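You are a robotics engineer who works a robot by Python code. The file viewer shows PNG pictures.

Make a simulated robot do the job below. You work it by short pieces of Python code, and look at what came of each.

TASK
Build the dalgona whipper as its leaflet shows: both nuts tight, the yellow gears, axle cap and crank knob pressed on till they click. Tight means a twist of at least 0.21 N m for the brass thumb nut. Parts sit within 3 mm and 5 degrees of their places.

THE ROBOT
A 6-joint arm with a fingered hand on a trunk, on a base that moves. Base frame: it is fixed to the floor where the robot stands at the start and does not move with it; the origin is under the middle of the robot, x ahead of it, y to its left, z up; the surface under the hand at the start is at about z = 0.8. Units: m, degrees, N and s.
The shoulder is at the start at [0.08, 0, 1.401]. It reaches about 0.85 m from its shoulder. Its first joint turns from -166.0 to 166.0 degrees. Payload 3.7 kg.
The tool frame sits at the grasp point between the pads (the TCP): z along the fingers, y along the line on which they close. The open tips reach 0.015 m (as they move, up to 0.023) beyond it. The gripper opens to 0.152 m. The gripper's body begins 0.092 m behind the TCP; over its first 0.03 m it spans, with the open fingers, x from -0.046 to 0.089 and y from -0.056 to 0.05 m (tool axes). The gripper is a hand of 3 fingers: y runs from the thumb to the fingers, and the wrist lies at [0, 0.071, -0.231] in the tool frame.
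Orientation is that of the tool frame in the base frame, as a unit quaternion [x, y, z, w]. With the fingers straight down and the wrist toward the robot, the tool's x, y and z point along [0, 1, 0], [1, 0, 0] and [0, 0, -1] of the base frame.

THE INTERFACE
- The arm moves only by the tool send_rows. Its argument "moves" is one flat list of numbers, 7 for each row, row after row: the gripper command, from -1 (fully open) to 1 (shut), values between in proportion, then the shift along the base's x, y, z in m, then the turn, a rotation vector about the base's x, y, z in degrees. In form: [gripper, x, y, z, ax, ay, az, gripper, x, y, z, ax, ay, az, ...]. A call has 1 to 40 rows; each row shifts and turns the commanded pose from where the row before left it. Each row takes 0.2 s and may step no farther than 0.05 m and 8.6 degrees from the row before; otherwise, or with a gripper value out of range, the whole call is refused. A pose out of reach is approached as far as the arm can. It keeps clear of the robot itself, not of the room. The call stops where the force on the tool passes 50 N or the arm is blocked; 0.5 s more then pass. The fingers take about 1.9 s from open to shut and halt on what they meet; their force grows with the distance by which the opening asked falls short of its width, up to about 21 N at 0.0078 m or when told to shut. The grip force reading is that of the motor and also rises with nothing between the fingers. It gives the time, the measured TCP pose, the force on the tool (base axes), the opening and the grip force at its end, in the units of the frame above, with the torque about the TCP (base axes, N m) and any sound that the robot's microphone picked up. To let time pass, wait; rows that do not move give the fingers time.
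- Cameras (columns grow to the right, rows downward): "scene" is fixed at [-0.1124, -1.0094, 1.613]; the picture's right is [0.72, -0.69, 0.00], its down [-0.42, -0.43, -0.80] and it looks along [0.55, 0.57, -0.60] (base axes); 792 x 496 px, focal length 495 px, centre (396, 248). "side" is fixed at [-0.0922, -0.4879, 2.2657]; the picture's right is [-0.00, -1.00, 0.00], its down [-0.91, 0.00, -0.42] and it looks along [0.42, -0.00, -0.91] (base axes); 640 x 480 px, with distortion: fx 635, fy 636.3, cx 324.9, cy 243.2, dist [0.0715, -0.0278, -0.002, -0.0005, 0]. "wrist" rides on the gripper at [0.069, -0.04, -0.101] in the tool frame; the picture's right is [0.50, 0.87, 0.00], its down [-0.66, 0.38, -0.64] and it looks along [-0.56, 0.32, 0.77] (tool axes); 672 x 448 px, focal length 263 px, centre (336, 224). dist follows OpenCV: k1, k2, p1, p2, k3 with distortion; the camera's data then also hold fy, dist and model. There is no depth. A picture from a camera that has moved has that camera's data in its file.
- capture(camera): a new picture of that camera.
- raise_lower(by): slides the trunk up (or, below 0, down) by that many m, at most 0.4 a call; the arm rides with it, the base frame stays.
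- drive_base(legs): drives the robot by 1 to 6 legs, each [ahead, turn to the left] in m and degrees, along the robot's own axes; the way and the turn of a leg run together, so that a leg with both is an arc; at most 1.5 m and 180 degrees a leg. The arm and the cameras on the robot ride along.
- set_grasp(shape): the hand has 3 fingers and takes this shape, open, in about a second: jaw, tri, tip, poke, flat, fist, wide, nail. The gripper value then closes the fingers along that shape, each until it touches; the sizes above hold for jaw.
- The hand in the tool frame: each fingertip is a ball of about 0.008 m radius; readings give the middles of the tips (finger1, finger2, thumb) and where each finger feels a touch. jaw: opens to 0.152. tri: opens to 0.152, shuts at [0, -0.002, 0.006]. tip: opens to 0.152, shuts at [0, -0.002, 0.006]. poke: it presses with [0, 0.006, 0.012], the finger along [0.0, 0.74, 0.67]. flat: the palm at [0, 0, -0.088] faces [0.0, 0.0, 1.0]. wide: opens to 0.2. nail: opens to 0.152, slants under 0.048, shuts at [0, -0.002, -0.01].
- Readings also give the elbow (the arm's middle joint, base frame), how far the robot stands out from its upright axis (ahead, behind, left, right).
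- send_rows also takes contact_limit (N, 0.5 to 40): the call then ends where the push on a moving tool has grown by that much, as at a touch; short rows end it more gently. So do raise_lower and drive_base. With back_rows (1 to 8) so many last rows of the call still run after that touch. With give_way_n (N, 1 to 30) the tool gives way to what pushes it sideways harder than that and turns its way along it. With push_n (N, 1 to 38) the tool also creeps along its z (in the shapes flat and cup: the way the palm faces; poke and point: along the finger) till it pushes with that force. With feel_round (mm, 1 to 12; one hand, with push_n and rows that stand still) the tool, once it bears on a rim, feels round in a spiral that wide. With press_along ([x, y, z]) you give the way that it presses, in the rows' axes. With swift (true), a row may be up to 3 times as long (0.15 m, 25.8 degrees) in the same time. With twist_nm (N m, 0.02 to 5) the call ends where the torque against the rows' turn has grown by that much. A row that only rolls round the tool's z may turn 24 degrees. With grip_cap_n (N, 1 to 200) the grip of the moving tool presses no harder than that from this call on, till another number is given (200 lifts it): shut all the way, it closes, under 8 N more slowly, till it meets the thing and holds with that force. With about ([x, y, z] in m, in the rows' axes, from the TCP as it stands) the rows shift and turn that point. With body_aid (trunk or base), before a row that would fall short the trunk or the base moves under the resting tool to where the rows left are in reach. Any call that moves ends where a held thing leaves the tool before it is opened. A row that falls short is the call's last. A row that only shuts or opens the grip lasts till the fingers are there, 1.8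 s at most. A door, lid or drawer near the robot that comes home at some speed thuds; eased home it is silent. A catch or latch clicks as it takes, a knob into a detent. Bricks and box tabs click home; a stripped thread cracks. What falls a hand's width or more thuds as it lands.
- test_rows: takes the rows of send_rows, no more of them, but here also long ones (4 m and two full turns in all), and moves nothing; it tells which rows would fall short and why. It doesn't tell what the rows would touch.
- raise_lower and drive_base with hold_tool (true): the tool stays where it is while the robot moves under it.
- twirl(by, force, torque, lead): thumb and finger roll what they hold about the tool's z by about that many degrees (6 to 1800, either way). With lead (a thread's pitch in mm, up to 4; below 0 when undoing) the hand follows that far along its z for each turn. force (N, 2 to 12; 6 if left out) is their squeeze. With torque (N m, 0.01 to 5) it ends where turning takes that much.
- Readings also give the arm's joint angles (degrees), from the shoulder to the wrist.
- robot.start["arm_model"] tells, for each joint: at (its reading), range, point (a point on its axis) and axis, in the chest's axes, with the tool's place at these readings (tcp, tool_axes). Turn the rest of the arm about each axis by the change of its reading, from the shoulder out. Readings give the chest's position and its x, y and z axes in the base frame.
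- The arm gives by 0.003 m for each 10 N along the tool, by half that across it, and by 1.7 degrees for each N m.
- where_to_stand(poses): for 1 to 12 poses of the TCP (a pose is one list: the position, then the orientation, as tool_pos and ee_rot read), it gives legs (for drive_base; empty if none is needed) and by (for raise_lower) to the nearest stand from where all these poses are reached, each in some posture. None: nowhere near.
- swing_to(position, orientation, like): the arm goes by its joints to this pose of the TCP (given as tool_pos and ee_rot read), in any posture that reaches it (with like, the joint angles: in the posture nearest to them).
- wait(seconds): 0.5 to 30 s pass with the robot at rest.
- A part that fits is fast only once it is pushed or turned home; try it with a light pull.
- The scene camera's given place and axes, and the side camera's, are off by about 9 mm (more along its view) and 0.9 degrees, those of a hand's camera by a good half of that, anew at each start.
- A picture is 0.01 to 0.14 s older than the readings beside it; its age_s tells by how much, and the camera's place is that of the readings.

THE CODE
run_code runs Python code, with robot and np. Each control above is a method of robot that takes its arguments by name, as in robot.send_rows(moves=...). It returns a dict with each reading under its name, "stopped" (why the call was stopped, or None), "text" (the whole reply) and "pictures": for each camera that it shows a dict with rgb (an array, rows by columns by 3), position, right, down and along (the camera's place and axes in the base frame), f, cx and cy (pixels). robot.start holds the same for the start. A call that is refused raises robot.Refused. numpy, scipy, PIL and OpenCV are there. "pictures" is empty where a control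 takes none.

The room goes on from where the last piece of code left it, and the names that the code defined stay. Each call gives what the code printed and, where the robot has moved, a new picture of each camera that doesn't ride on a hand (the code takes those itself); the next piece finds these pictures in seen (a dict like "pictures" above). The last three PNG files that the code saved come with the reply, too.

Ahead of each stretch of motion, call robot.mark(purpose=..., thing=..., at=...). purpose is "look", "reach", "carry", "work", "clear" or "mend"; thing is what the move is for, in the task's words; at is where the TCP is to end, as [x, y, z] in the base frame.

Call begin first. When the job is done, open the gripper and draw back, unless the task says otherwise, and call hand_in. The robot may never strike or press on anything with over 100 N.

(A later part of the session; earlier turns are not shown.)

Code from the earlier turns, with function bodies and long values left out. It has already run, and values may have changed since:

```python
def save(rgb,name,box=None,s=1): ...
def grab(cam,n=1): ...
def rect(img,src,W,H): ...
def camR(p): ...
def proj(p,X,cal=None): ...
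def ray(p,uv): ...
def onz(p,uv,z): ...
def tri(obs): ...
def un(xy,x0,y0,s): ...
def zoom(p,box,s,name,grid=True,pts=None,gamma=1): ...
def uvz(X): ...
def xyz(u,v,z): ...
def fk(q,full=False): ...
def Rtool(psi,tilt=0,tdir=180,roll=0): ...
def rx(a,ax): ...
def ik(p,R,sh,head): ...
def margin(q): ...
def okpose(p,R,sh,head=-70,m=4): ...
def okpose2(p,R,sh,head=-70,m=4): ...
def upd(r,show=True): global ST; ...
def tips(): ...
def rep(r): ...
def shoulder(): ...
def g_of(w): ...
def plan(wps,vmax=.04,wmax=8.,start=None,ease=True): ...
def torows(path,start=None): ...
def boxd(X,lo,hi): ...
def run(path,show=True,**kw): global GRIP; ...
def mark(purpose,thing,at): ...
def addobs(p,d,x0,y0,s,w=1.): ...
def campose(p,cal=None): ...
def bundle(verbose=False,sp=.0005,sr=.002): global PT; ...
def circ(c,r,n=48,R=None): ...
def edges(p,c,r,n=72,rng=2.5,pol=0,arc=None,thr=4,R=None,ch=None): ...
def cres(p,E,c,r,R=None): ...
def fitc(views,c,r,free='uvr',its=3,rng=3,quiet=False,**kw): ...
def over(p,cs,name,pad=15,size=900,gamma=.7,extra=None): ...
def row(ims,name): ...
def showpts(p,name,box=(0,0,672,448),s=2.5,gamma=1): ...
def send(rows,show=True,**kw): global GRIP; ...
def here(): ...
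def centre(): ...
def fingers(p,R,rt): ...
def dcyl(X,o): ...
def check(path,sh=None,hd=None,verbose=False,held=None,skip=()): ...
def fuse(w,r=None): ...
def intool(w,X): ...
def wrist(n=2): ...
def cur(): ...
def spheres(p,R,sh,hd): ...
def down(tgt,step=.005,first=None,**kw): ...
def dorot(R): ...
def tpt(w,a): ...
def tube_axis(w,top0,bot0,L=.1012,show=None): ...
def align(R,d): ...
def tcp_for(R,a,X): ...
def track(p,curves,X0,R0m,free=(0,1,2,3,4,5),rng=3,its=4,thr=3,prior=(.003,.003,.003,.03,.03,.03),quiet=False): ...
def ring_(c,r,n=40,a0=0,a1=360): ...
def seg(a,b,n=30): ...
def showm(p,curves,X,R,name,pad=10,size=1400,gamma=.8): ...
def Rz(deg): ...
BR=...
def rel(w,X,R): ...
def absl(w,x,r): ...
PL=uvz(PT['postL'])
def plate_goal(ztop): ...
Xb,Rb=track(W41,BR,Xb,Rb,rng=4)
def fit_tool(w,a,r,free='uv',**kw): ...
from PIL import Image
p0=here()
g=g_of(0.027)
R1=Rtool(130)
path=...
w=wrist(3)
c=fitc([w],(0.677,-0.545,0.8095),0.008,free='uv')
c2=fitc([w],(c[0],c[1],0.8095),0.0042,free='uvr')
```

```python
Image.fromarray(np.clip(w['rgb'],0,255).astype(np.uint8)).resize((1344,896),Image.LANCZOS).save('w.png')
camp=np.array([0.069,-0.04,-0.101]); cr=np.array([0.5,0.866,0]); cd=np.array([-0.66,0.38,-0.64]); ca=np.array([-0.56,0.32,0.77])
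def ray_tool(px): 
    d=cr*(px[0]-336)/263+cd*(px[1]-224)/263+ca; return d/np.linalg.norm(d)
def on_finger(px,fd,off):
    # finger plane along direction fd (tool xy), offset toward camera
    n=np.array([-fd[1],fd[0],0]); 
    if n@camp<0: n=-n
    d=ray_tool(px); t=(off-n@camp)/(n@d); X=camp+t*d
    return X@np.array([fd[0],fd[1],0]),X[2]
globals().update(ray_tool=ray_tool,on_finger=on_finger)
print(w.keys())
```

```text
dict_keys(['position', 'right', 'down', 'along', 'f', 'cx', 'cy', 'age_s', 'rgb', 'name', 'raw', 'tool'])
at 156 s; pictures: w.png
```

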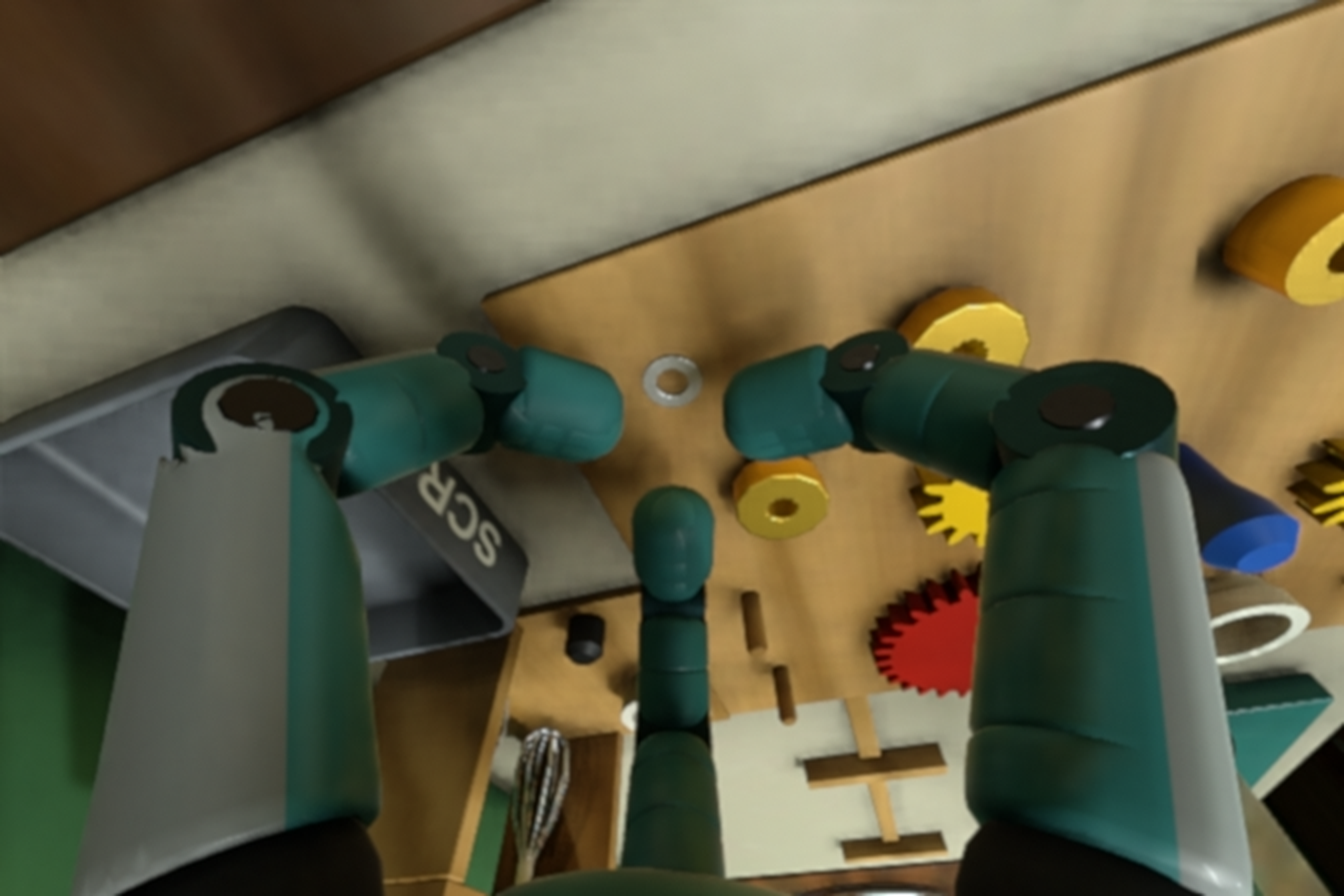

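```python
f1=(np.cos(np.radians(30)),np.sin(np.radians(30)))
for nm,px in [('distal',(861/2,357/2)),('mid',(1076/2,407/2))]: print(nm,np.round(on_finger(px,f1,0.011),4))
for nm,px in [('distal',(487/2,358/2)),('mid',(268/2,404/2))]: print(nm,np.round(on_finger(px,(0,-1),0.011),4))
for z in (0.83,0.84,0.85):
    print(z,[np.round(uvz(onz(w,(a/2,b/2),z)),3) for a,b in [(300,308),(330,320),(528,565),(515,625),(0,430)]])
sc=grab('scene',1)
for z in (0.83,0.84,0.85):
    print(z,[np.round(uvz(onz(sc,p,z)),3) for p in [(527,350),(558,392),(607,378),(572,338)]])
```

```text
distal [ 0.0446 -0.0188]
mid [ 0.0639 -0.0474]
distal [ 0.0446 -0.0191]
mid [ 0.0646 -0.0473]
0.83 [array([ 0.735, -0.599,  0.83 ]), array([ 0.731, -0.595,  0.83 ]), array([ 0.734, -0.513,  0.83 ]), array([ 0.755, -0.486,  0.83 ]), array([ 0.824, -0.6  ,  0.83 ])]
0.84 [array([ 0.726, -0.601,  0.84 ]), array([ 0.723, -0.597,  0.84 ]), array([ 0.725, -0.523,  0.84 ]), array([ 0.744, -0.499,  0.84 ]), array([ 0.806, -0.602,  0.84 ])]
0.85 [array([ 0.717, -0.603,  0.85 ]), array([ 0.714, -0.6  ,  0.85 ]), array([ 0.717, -0.534,  0.85 ]), array([ 0.733, -0.513,  0.85 ]), array([ 0.788, -0.604,  0.85 ])]
0.83 [array([ 0.76 , -0.483,  0.83 ]), array([ 0.752, -0.591,  0.83 ]), array([ 0.859, -0.604,  0.83 ]), array([ 0.865, -0.495,  0.83 ])]
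0.84 [array([ 0.753, -0.49 ,  0.84 ]), array([ 0.746, -0.596,  0.84 ]), array([ 0.851, -0.608,  0.84 ]), array([ 0.857, -0.501,  0.84 ])]
0.85 [array([ 0.747, -0.496,  0.85 ]), array([ 0.739, -0.601,  0.85 ]), array([ 0.843, -0.613,  0.85 ]), array([ 0.849, -0.507,  0.85 ])]
at 156 s; pictures: none, as the robot has not moved
```

```python
R=cur()[1]; cc=centre()[0]
tgt=tcp_for(R,np.array([cc[0],cc[1]-0.0008,0]),np.array([0.6764,-0.5454,0.8135])); print(tgt)
d=np.array(tgt)-here()
send([(None,(d[0],d[1],d[2]*0.5)),(None,(0,0,d[2]*0.3)),(None,(0,0,d[2]*0.2))])
send([(None,(0,0,0))]*8,push_n=3)
w=wrist(2); zoom(w,(280,160,392,280),8,'z.png',grid=False)
print(fit_tool(w,np.array([0,0,-0.003]),0.008))
```

```text
(np.float64(0.6764537091147929), np.float64(-0.5453849401860069), np.float64(0.8134998327098819))
t 156.8 stop None | uvz [ 0.6768 -0.5471  0.8122] psi 129.7 zaxis [-0.003 -0.002 -1.   ] F [-0.5  0.  -0.3] T [-0.004  0.009  0.04 ] w 0.027 gf 0.0 q [-21.0, 33.6, 0.0, 44.4, -20.7, -42.0, -147.8] ch 1.396
    fingertips: [[0.019, 0.0106, -0.0104], [-0.019, 0.0104, -0.0102], [0.0001, -0.0205, -0.01]]
    joints allow a turn about the tool's z of: [30.0, -10.0]
t 158.8 stop None | uvz [ 0.6762 -0.5462  0.8033] psi 129.7 zaxis [-0.002 -0.001 -1.   ] F [ 1.1 -0.3  2.7] T [ 0.018 -0.047  0.   ] w 0.0272 gf 0.0 q [-21.0, 34.9, 0.0, 40.0, -22.0, -38.9, -146.0] ch 1.396
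    mean force: [0.1, -0.04, 0.27]
    fingertips: [[0.019, 0.0106, -0.0104], [-0.019, 0.0104, -0.0102], [0.0001, -0.0205, -0.01]]
    touch: [-, [-0.0186, 0.0116, -0.003], [0.0002, -0.0209, -0.0024]]
    joints allow a turn about the tool's z of: [20.0, -10.0]
fit [ 0.6765 -0.5477  0.8064  0.008 ] n [26] med res 0.32
(array([ 0.0005, -0.0006, -0.003 ]), array([ 0.6765, -0.5478,  0.8064,  0.008 ]))
at 159 s; pictures: scene, side, z.png
```

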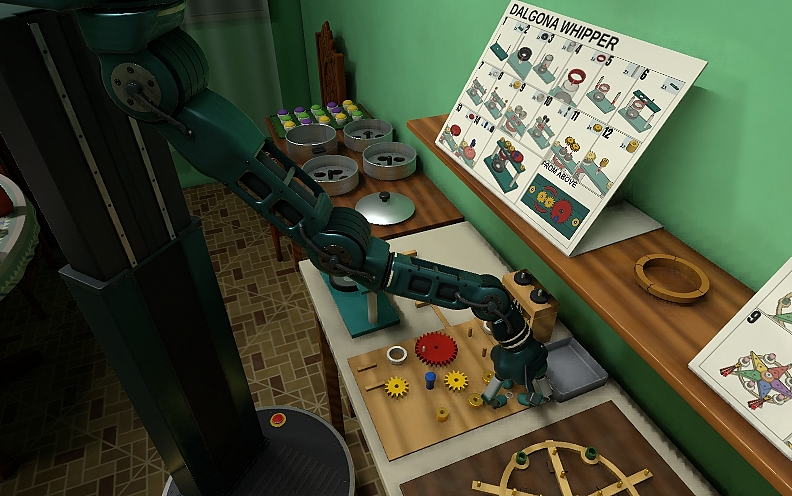

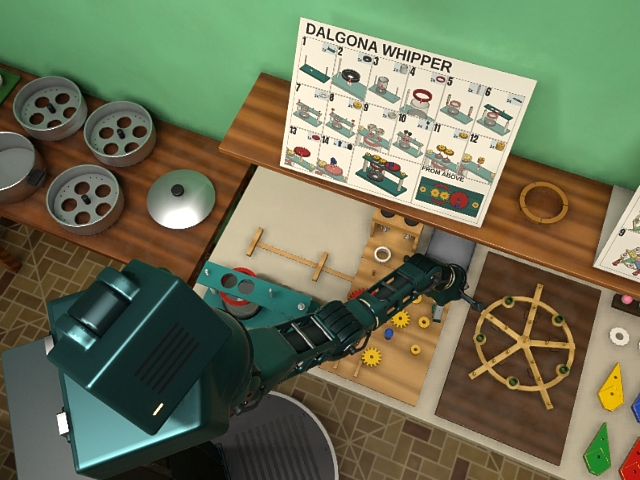

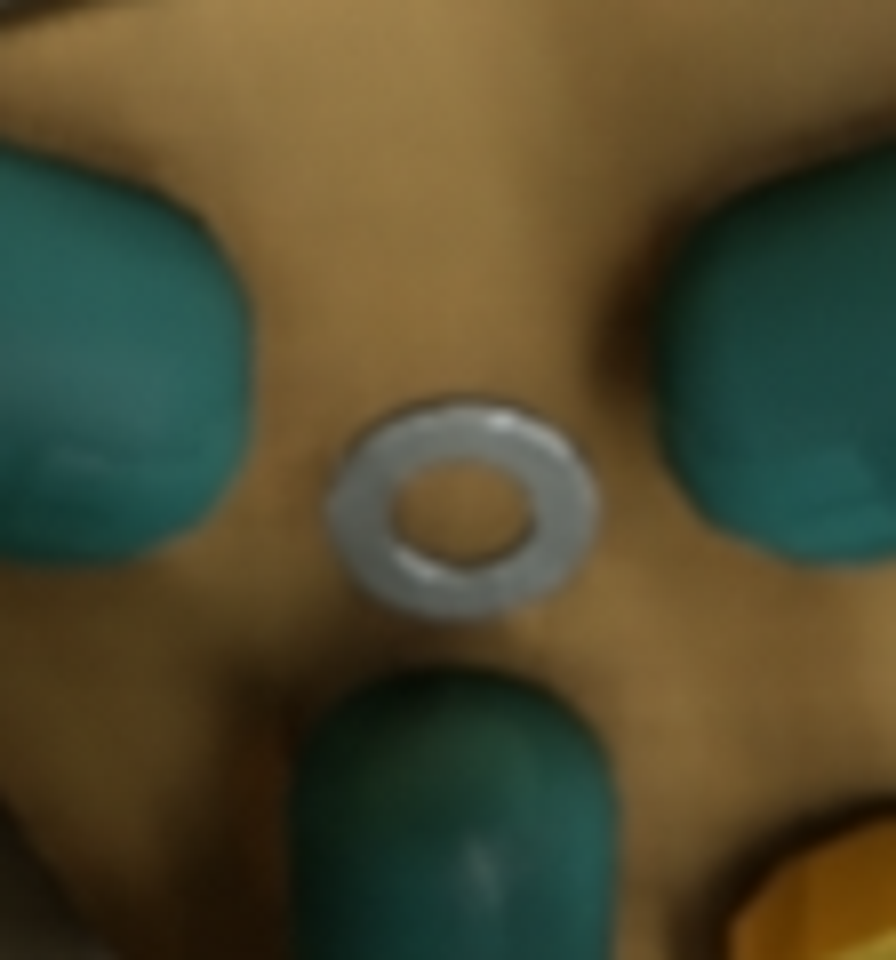

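```python
send([(1,(0,0,0))]*6,push_n=3,grip_cap_n=5)
mark('carry','second washer to left post',(0.509,-0.035,0.925))
send([(None,(0,0,0.004)),(None,(0,0,0.008)),(None,(0,0,0.008)),(None,(0,0,0.008))])
w=wrist(3); zoom(w,(300,170,372,250),12,'z.png',grid=False)
print(centre())
print(fit_tool(w,np.array([0,-0.0012,-0.0035]),0.0042))
```

```text
t 160.3 stop None | uvz [ 0.6762 -0.5461  0.8036] psi 129.7 zaxis [-0.002 -0.004 -1.   ] F [-0.4  0.1  1.7] T [0.019 0.007 0.   ] w 0.0105 gf 5.0 q [-21.1, 34.8, 0.0, 40.3, -22.0, -39.2, -146.1] ch 1.396
    mean force: [0.01, 0.0, 3.51]
    fingertips: [[0.0108, 0.007, -0.0102], [-0.0105, 0.0065, -0.0103], [-0.0002, -0.014, -0.0096]]
    touch: [[0.0074, 0.0057, -0.0024], [-0.0074, 0.0039, -0.0021], [-0.0008, -0.0078, -0.0031]]
    joints allow a turn about the tool's z of: [20.0, -10.0]
t 161.6 stop None | uvz [ 0.6742 -0.5468  0.8319] psi 129.7 zaxis [-0.003 -0.002 -1.   ] F [ 0.5 -0.5  0.1] T [ 0.047  0.018 -0.01 ] w 0.0104 gf 5.3 q [-21.1, 31.6, 0.0, 52.5, -18.7, -47.7, -150.6] ch 1.396
    fingertips: [[0.0108, 0.007, -0.0102], [-0.0105, 0.0065, -0.0103], [-0.0002, -0.014, -0.0096]]
    touch: [[0.0056, 0.0035, -0.0036], [-0.0061, 0.0043, -0.0027], [-0.0007, -0.0069, -0.0028]]
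    joints allow a turn about the tool's z of: [40.0, -10.0]
(array([ 0.0003, -0.0009, -0.01  ]), np.float64(0.013114292482102153))
fit [ 0.6755 -0.5465  0.8347  0.0042] n [69] med res 0.19
(array([ 0.    , -0.0006, -0.0035]), array([ 0.6755, -0.5465,  0.8347,  0.0042]))
at 162 s; pictures: scene, side, z.png
```

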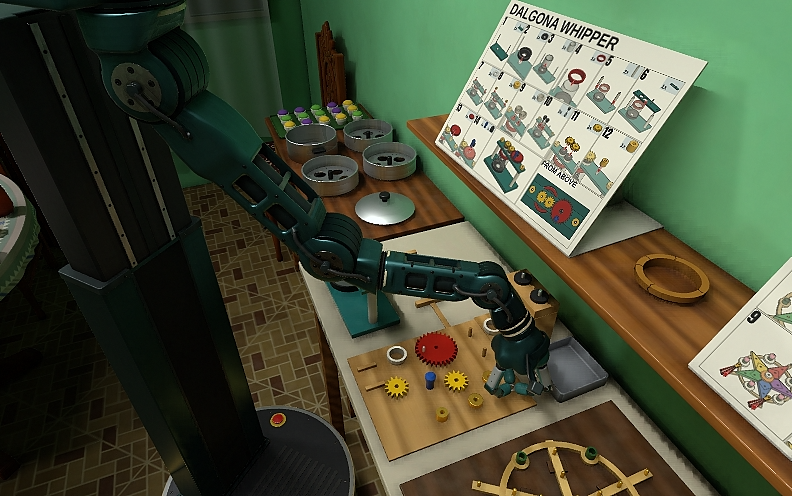

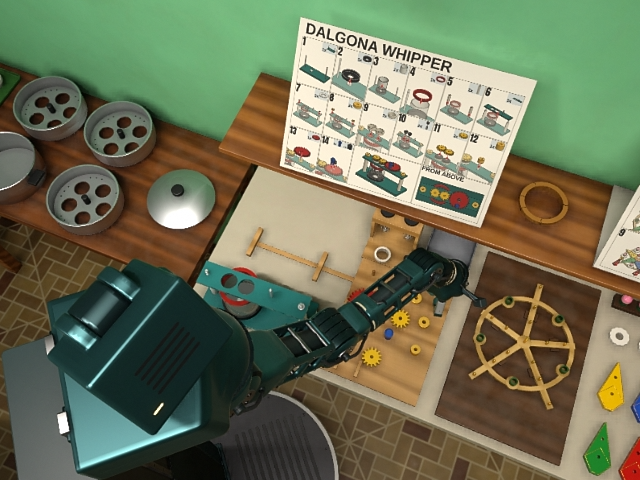

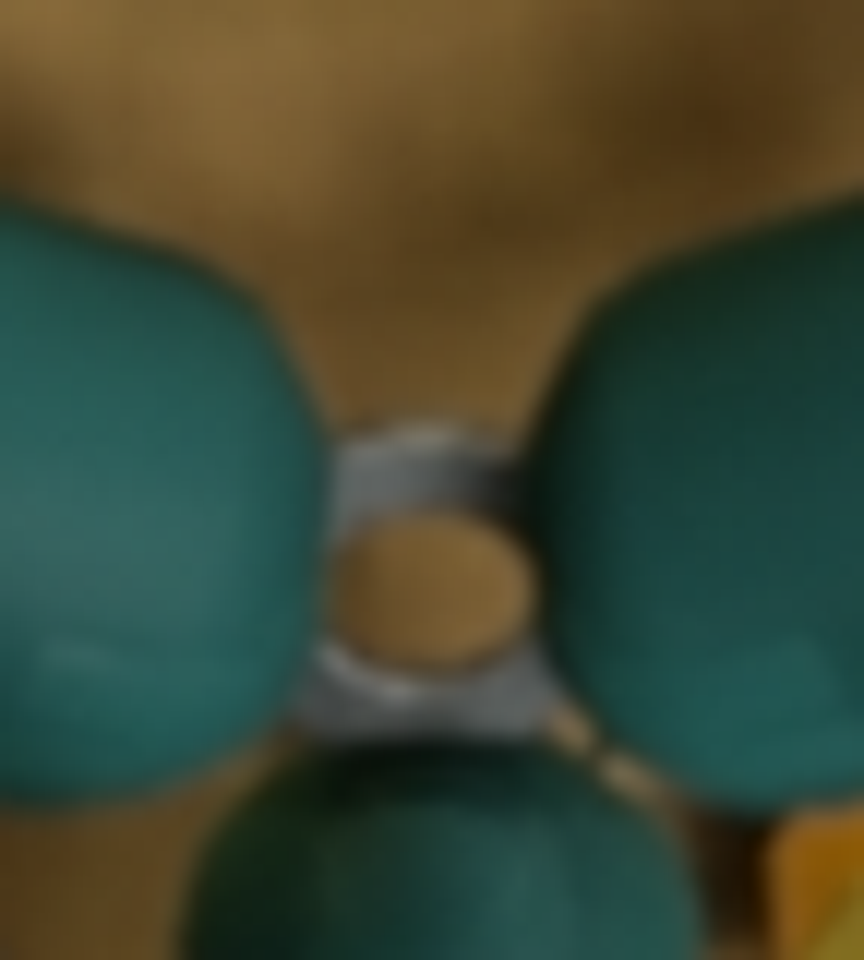

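```python
wa=np.array([0.0002,-0.0007,-0.0025])
R2=Rtool(172)
t=tcp_for(R2,wa,np.array([PL[0],PL[1],0.9465]))
path=plan([((0.655,-0.50,0.89),None,1),((0.58,-0.33,0.975),Rtool(145),1),((0.545,-0.16,0.98),Rtool(165),1),((t[0],t[1],0.965),R2,1),((t[0],t[1],t[2]+0.008),R2,1),(t,R2,1)],vmax=0.035)
check(path)
```

```text
rows 19 min shelf,table,obst,margin [ 0.043  0.083 -0.002 13.098] {'postL': -0.002, 'tubeL': 0.014, 'plate': 0.004} max dq [ 6.  4.  0. 12.  3.  9.  4.] end q [ -98.    8.    0.  114.  -33.  -96. -135.]
at 162 s; pictures: none, as the robot has not moved
```

```python
run(path)
w=wrist(3); zoom(w,(300,160,372,240),12,'z.png',grid=False)
print(centre())
print(fit_tool(w,np.array([0,-0.0006,-0.0035]),0.0042))
print([np.round(proj(w,xyz(PL[0],PL[1],z)),1) for z in (0.941,0.9245)])
Image.fromarray(np.clip(w['rgb'],0,255).astype(np.uint8)).resize((1344,896),Image.LANCZOS).save('w.png')
```

```text
t 165.8 stop None | uvz [ 0.5098 -0.037   0.9423] psi 171.9 zaxis [ 0.001 -0.006 -1.   ] F [0.2 0.2 1. ] T [-0.009 -0.004  0.   ] w 0.0104 gf 4.9 q [-98.0, 8.3, 0.0, 113.9, -32.6, -96.2, -135.4] ch 1.396
    fingertips: [[0.0108, 0.007, -0.0102], [-0.0103, 0.0062, -0.0104], [-0.0002, -0.014, -0.0096]]
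    touch: [[0.0066, 0.0045, -0.0017], [-0.0068, 0.0025, -0.0028], [-0.0022, -0.0089, -0.0021]]
    joints allow a turn about the tool's z of: [30.0, -30.0]
(array([ 0.0005, -0.001 , -0.0101]), np.float64(0.013015147496633031))
fit [ 0.5112 -0.0362  0.9468  0.0042] n [54] med res 0.47
(array([-0.0005, -0.0007, -0.0035]), array([ 0.5112, -0.0362,  0.9468,  0.0042]))
[array([337.2, 215.8]), array([337.1, 197. ])]
at 166 s; pictures: scene, side, z.png, w.png
```

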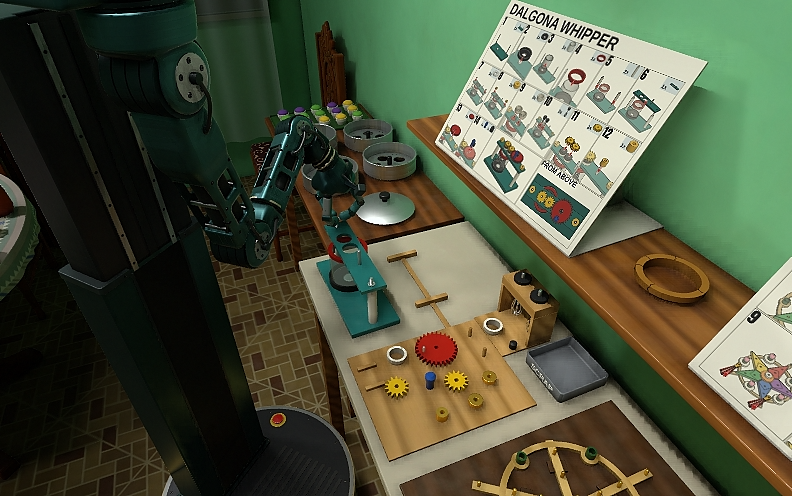

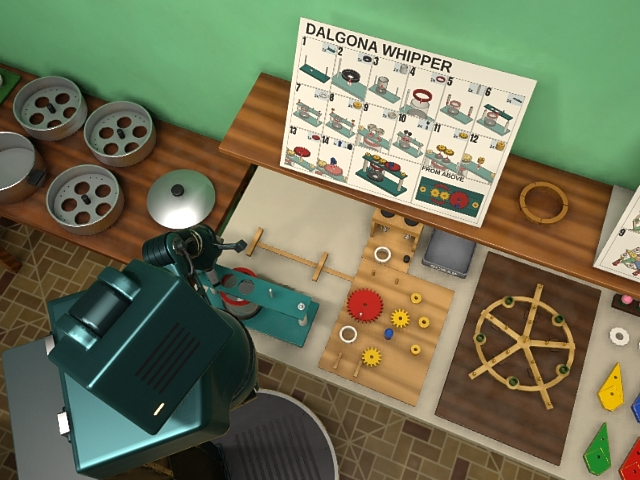

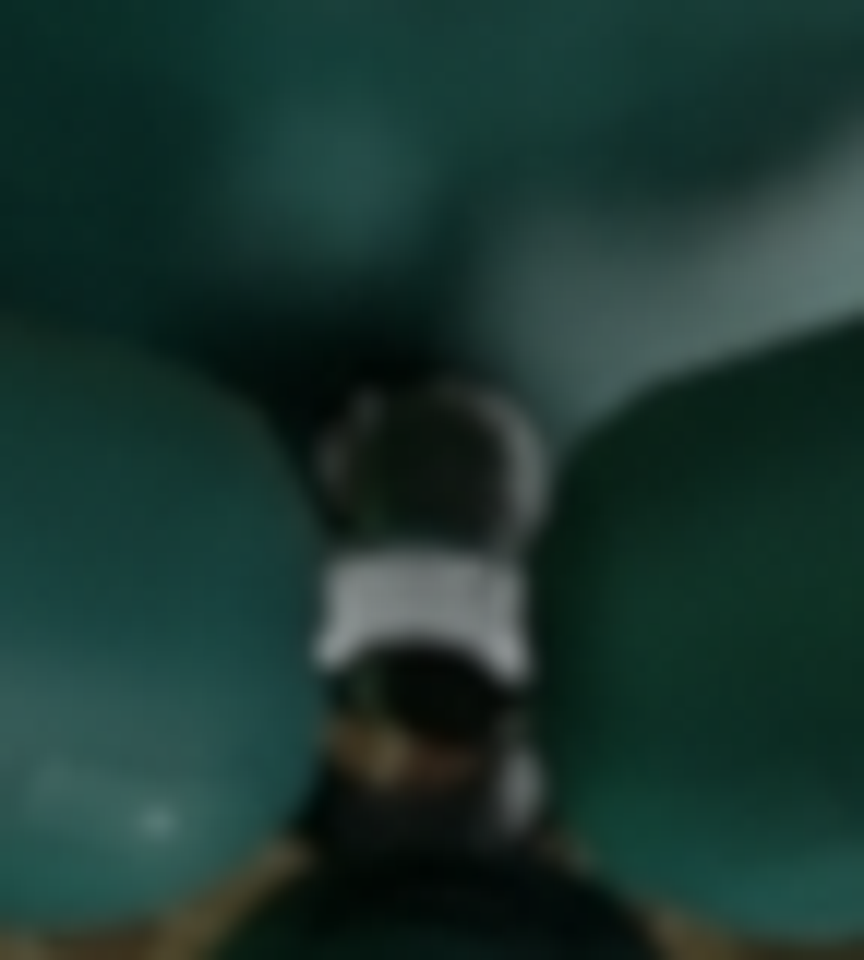

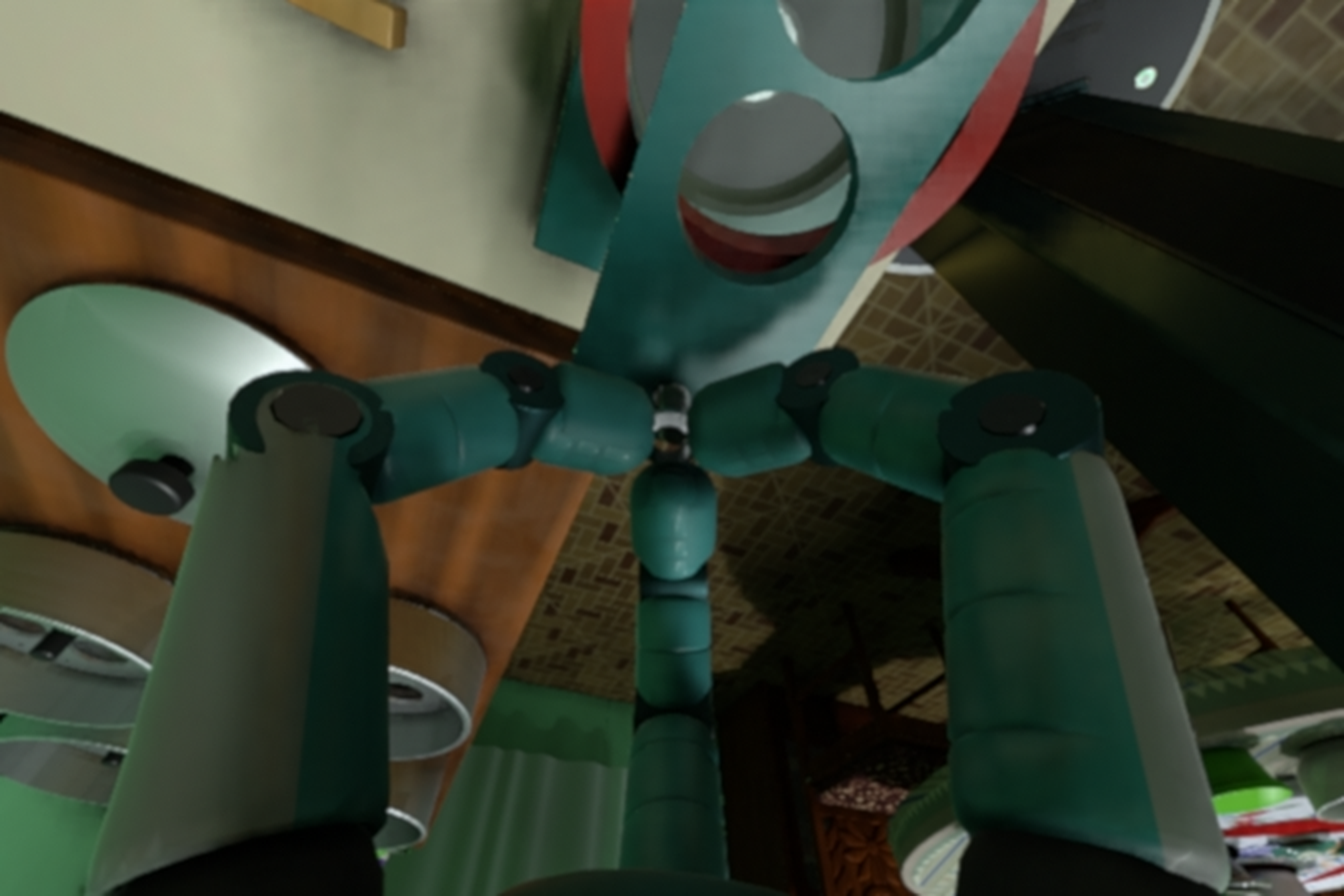

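```python
print(Xb,Rb, len(BR), [c.shape for c in BR] if isinstance(BR,list) else BR.keys())
for c in BR: print(np.round(c.mean(0),4), np.round(np.ptp(c,axis=0),4))
wPL=w
h1=fitc([w],(0.509,-0.0888,0.9245),0.0187,free='uvr')
h2=fitc([w],(0.509,-0.1308,0.9245),0.0187,free='uv')
h1b=fitc([w],(0.509,-0.0888,0.9245),0.0187,free='uvz')
print(uvz(onz(w,(335.5,198.7),0.9245)))
print(tpt(w,np.array([0.0003,-0.0008,-0.003])), tpt(w,np.array([0,0,0])))
```

```text
[ 0.4658 -0.2107  0.9249] [[ 0.9359  0.3522  0.0001]
 [-0.3522  0.9359 -0.0055]
 [-0.0021  0.0051  1.    ]] 8 [(70, 3), (70, 3), (20, 3), (20, 3), (16, 3), (16, 3), (40, 3), (40, 3)]
[-0.028 -0.114  0.   ] [0.    0.252 0.   ]
[ 0.028 -0.114  0.   ] [0.    0.252 0.   ]
[-0.      0.0148  0.    ] [0.048 0.    0.   ]
[-0.    -0.245  0.   ] [0.048 0.    0.   ]
[0.0003 0.     0.    ] [0.0087 0.0088 0.    ]
[ 0.0003 -0.23    0.    ] [0.0087 0.0088 0.    ]
[ 0.0005 -0.054   0.    ] [0.0373 0.0374 0.    ]
[ 0.0005 -0.096   0.    ] [0.0373 0.0374 0.    ]
fit [ 0.5096 -0.0876  0.9245  0.0188] n [66] med res 0.15
fit [ 0.5095 -0.1294  0.9245  0.0187] n [25] med res 0.12
fit [ 0.5098 -0.0878  0.9253  0.0187] n [66] med res 0.15
[ 0.5095 -0.0335  0.9245]
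[ 0.5112 -0.037   0.9463] [ 0.5104 -0.0366  0.9433]
at 166 s; pictures: none, as the robot has not moved
```

```python
send([(None,(-0.0008,0.0015,0)),(None,(-0.0008,0.0015,0))])
def left_err(w,a):
    h1=fitc([w],(0.5096,-0.0876,0.9245),0.0187,free='uv',quiet=True)
    P=np.array([h1[0],h1[1]+0.054]); A=tpt(w,a)
    print('post',np.round(P,4),'part',np.round(A,4),'err',np.round(P-A[:2],4)); return P-A[:2]
w=wrist(3); zoom(w,(300,160,372,240),12,'z.png',grid=False)
e=left_err(w,np.array([0.0002,-0.0008,-0.003]))
```

```text
t 166.4 stop None | uvz [ 0.5092 -0.0331  0.9446] psi 171.9 zaxis [ 0.    -0.003 -1.   ] F [-0.3  0.1  0.5] T [-0.035  0.008 -0.01 ] w 0.0104 gf 5.0 q [-98.6, 8.6, 0.0, 113.7, -32.9, -96.5, -134.8] ch 1.396
    fingertips: [[0.0108, 0.007, -0.0102], [-0.0103, 0.0062, -0.0104], [-0.0002, -0.014, -0.0096]]
    touch: [[0.0058, 0.0037, -0.003], [-0.0066, 0.0031, -0.0033], [-0.0012, -0.0095, -0.0035]]
    joints allow a turn about the tool's z of: [30.0, -40.0]
post [ 0.5098 -0.0342] part [ 0.5101 -0.0334  0.9471] err [-0.0003 -0.0008]
at 166 s; pictures: scene, side, z.png
```

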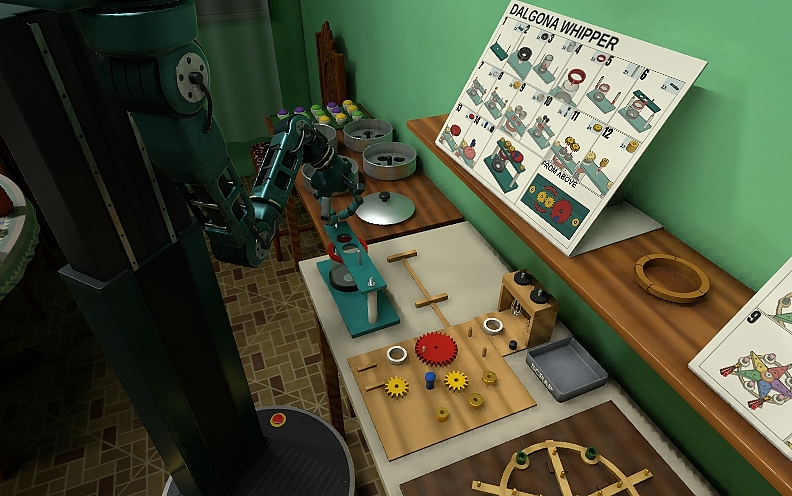

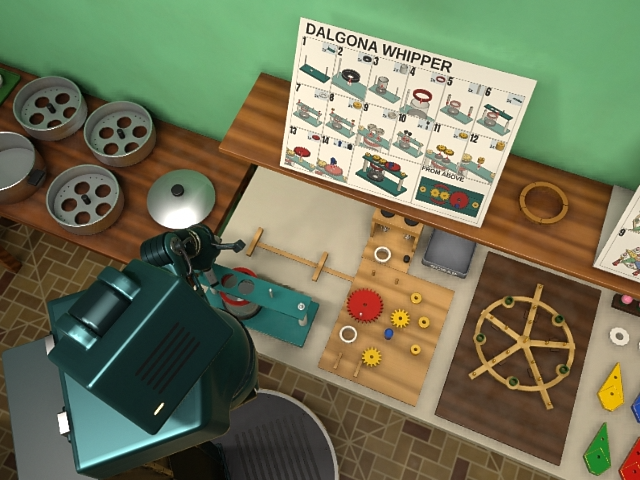

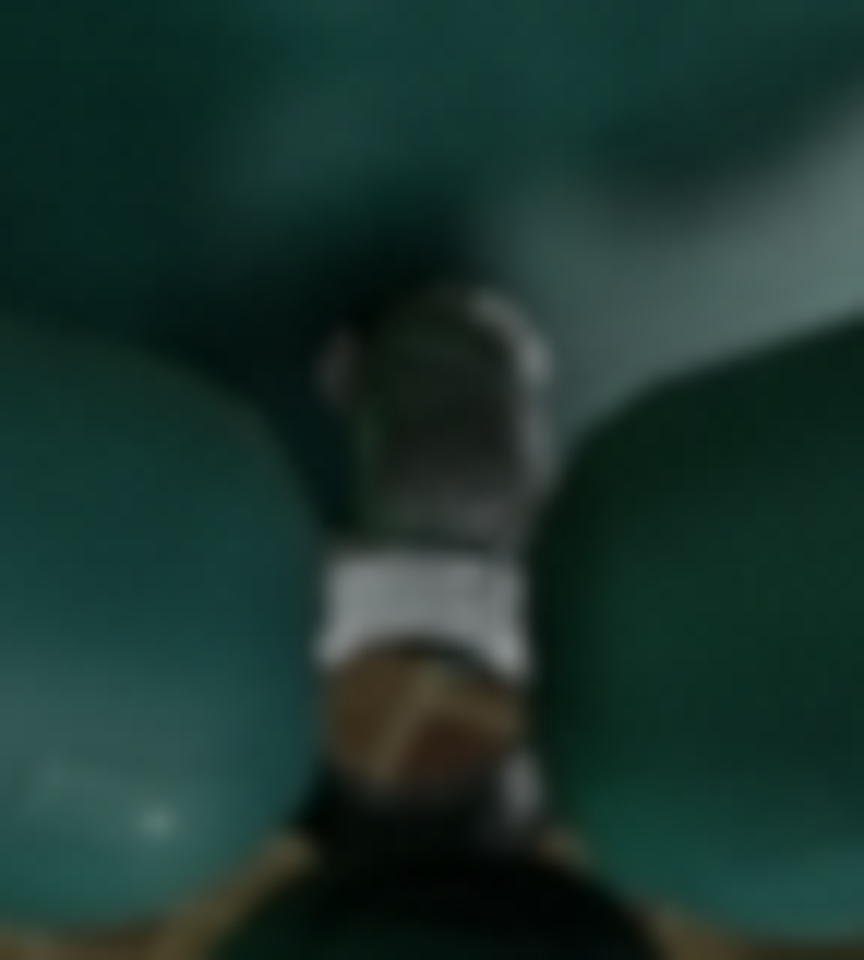

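```python
send([(None,(-0.0006,-0.0003,-0.001)),(None,(0,0,-0.0015)),(None,(0,0,-0.001)),(None,(0,0,-0.001))],contact_limit=2.5)
w=wrist(3); zoom(w,(300,160,372,240),12,'z.png',grid=False)
e=left_err(w,np.array([0.0002,-0.0008,-0.003]))
```

```text
t 167.6 stop None | uvz [ 0.5077 -0.0326  0.9399] psi 171.9 zaxis [ 0.001 -0.006 -1.   ] F [ 0.1 -0.1  0.4] T [ 0.048 -0.014  0.04 ] w 0.0104 gf 5.1 q [-98.7, 8.3, 0.0, 113.2, -32.9, -95.9, -134.4] ch 1.396
    fingertips: [[0.0108, 0.007, -0.0102], [-0.0103, 0.0062, -0.0104], [-0.0002, -0.014, -0.0096]]
    touch: [[0.0062, 0.004, -0.0023], [-0.0073, 0.0023, -0.0037], [-0.0012, -0.0091, -0.0032]]
    joints allow a turn about the tool's z of: [30.0, -40.0]
post [ 0.5093 -0.0339] part [ 0.5085 -0.033   0.9422] err [ 0.0007 -0.0009]
at 168 s; pictures: scene, side, z.png
```

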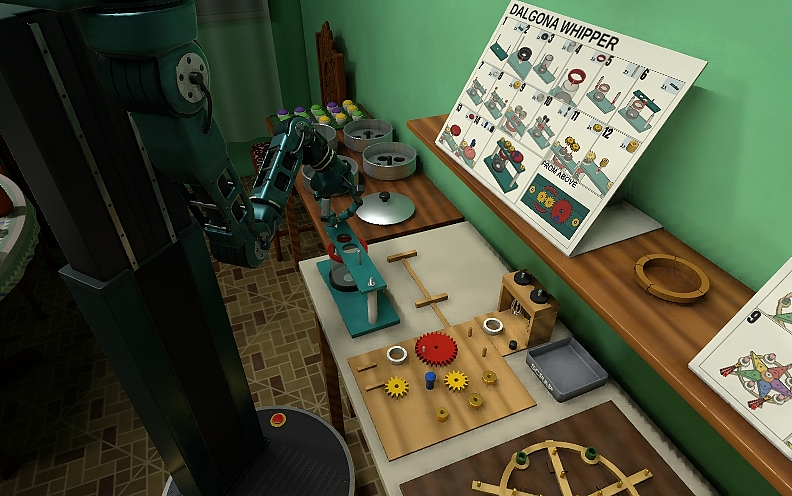

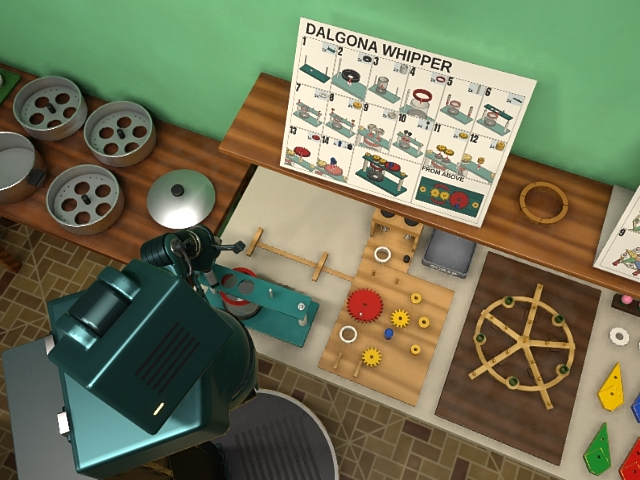

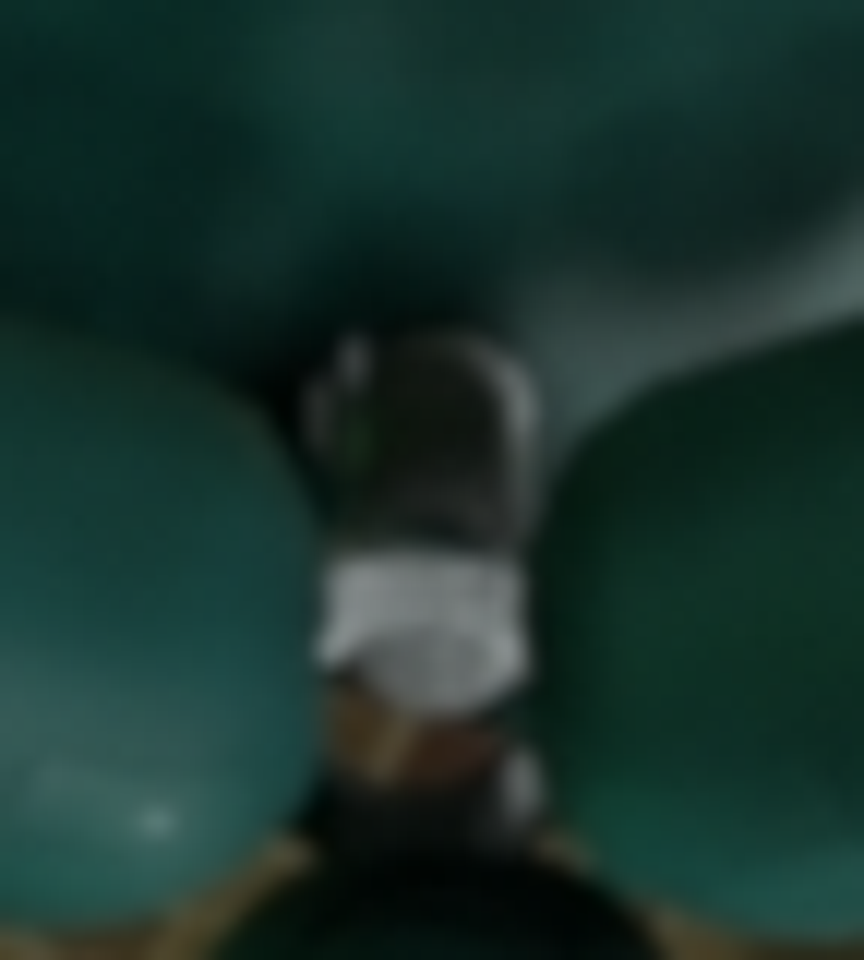

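```python
send([(None,(0.0004,-0.0012,0)),(None,(0,0,-0.001)),(None,(0,0,-0.001)),(None,(0,0,-0.001))],contact_limit=2.5)
w=wrist(3); zoom(w,(300,160,372,240),12,'z.png',grid=False)
e=left_err(w,np.array([0.0002,-0.0008,-0.003]))
```

```text
t 168.8 stop None | uvz [ 0.5075 -0.0344  0.9378] psi 171.9 zaxis [ 0.001 -0.006 -1.   ] F [-0.8 -0.1 -1.4] T [ 0.002  0.022 -0.02 ] w 0.0105 gf 5.3 q [-98.4, 7.9, 0.0, 113.0, -32.7, -95.2, -134.2] ch 1.396
    fingertips: [[0.0108, 0.007, -0.0102], [-0.0103, 0.0062, -0.0104], [-0.0002, -0.014, -0.0096]]
    touch: [[0.006, 0.0041, -0.002], [-0.0062, 0.003, -0.0025], [-0.0008, -0.0094, -0.0026]]
    joints allow a turn about the tool's z of: [30.0, -40.0]
post [ 0.5092 -0.0345] part [ 0.5091 -0.0355  0.9403] err [0.0002 0.001 ]
at 169 s; pictures: scene, side, z.png
```

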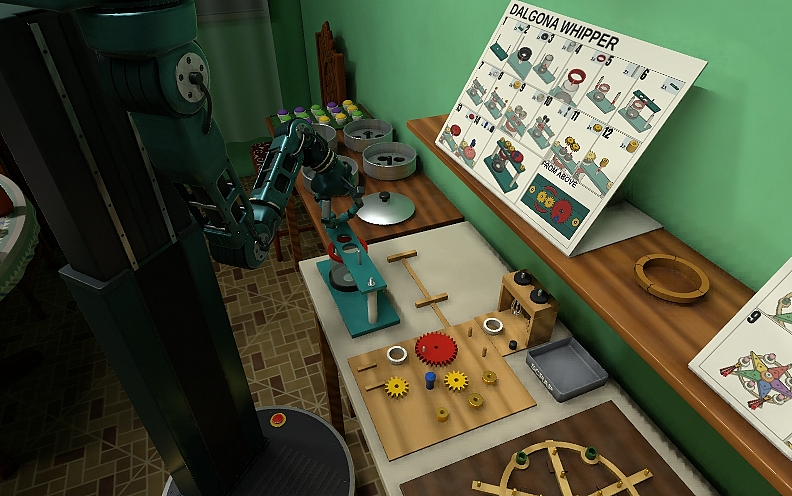

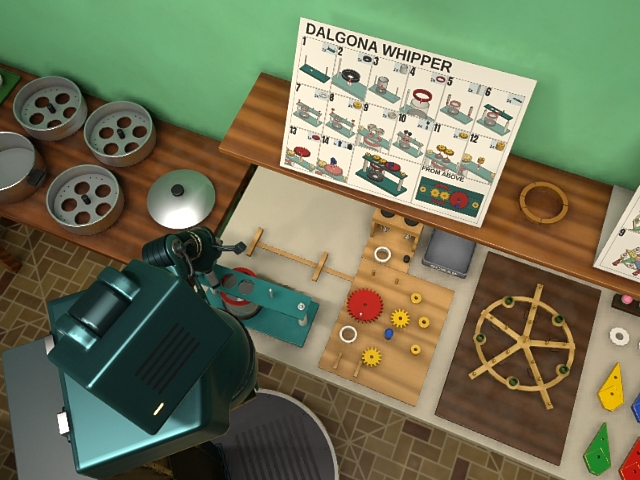

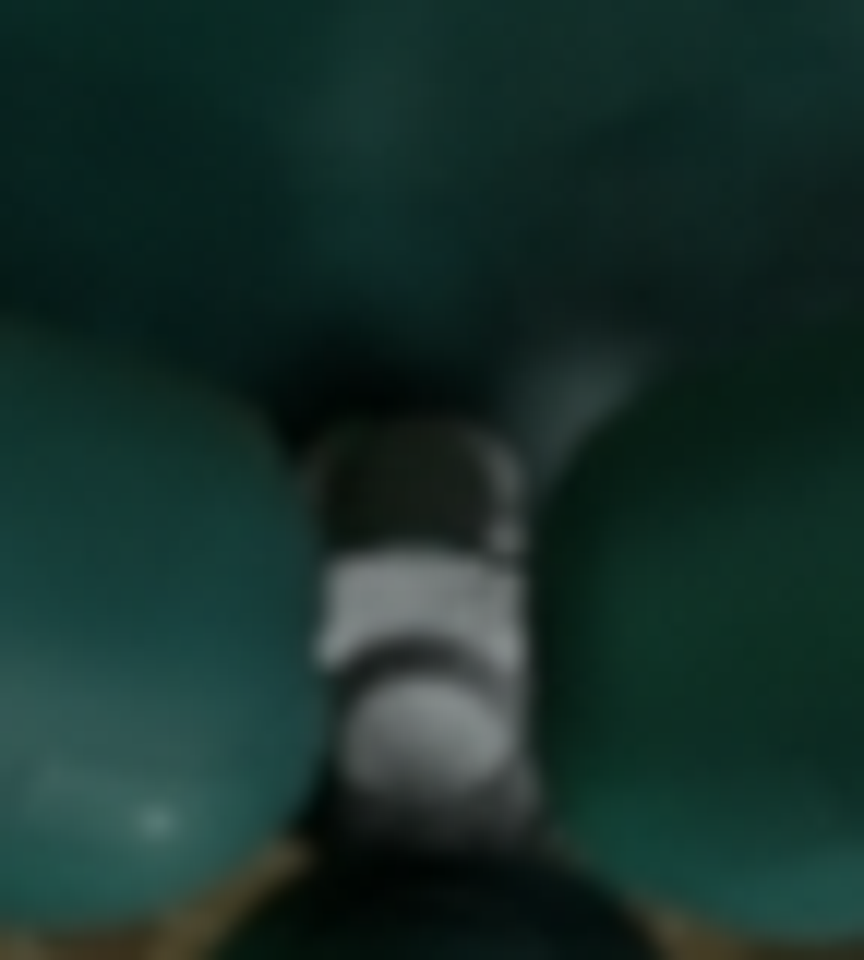

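```python
send([(None,(0.0002,0.0005,-0.0015))]+[(None,(0,0,-0.002))]*6+[(None,(0,0,-0.0015))],contact_limit=4)
w=wrist(2); zoom(w,(300,170,372,250),12,'z.png',grid=False)
```

```text
t 170.9 stop None | uvz [ 0.5078 -0.034   0.9215] psi 171.9 zaxis [ 0.001 -0.006 -1.   ] F [-1.7 -2.5  2.8] T [0.028 0.011 0.   ] w 0.0114 gf 4.7 q [-98.6, 7.2, 0.0, 110.5, -32.7, -92.7, -132.4] ch 1.396
    fingertips: [[0.0117, 0.0071, -0.0103], [-0.0105, 0.0062, -0.0109], [-0.0002, -0.014, -0.0096]]
    touch: [[0.0073, 0.0049, -0.0035], [-0.0055, 0.0055, -0.0031], [0.0, -0.0091, -0.0028]]
    joints allow a turn about the tool's z of: [40.0, -40.0]
at 171 s; pictures: scene, side, z.png
```

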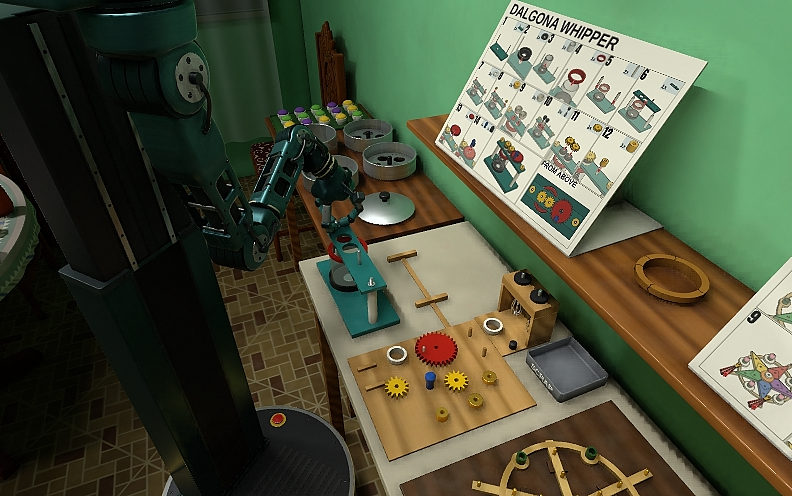

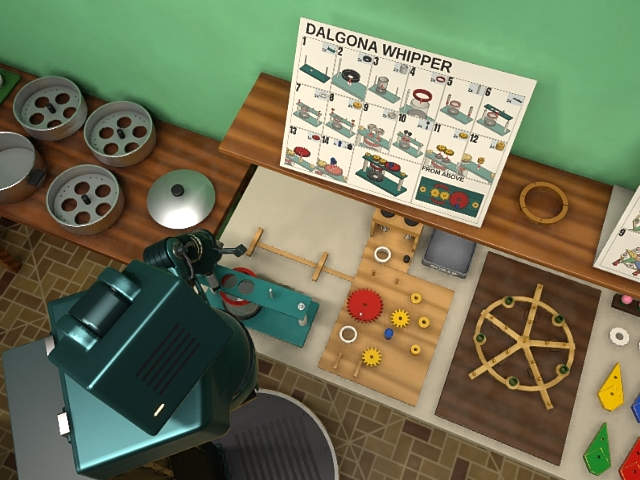

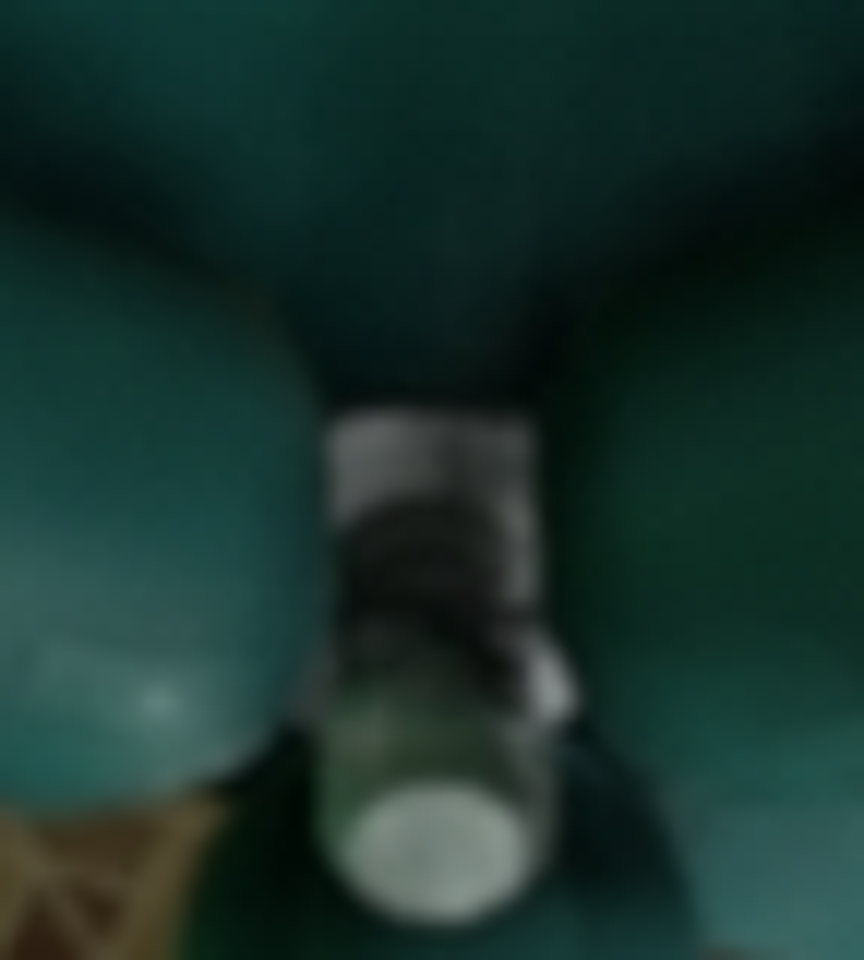

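```python
p0=here()
g=g_of(0.027)
mark('clear','washer on left post',(p0[0],p0[1],0.965))
send([(g,(0,0,0))],show=False)
run(plan([((p0[0],p0[1]-0.001,0.965),None,g)],vmax=0.022))
w=wrist(3); wPL2=w; zoom(w,(280,110,392,230),8,'z.png',grid=False)
print(fitc([w],(0.509,-0.0345,0.9262),0.008,free='uvr'))
h1=fitc([w],(0.5096,-0.0876,0.9245),0.0187,free='uvz')
```

```text
t 173.2 stop stopped in row 2: the held thing left the tool; the commanded pose is now the measured one | uvz [ 0.5089 -0.0322  0.9248] psi 171.9 zaxis [ 0.001 -0.006 -1.   ] F [-0.5 -0.2 -0.6] T [ 0.012  0.026 -0.01 ] w 0.0259 gf 0.1 q [-98.6, 7.3, 0.0, 110.9, -32.7, -93.0, -132.6] ch 1.396
    fingertips: [[0.0186, 0.0112, -0.0106], [-0.0187, 0.011, -0.0103], [0.0008, -0.022, -0.0098]]
    joints allow a turn about the tool's z of: [40.0, -40.0]
    stopped in row 2: the held thing left the tool; the commanded pose is now the measured one
fit [ 0.5096 -0.0345  0.9262  0.008 ] n [66] med res 0.09
[ 0.5096 -0.0345  0.9262  0.008 ]
fit [ 0.5095 -0.0877  0.9243  0.0187] n [54] med res 0.23
at 173 s; pictures: scene, side, z.png
```

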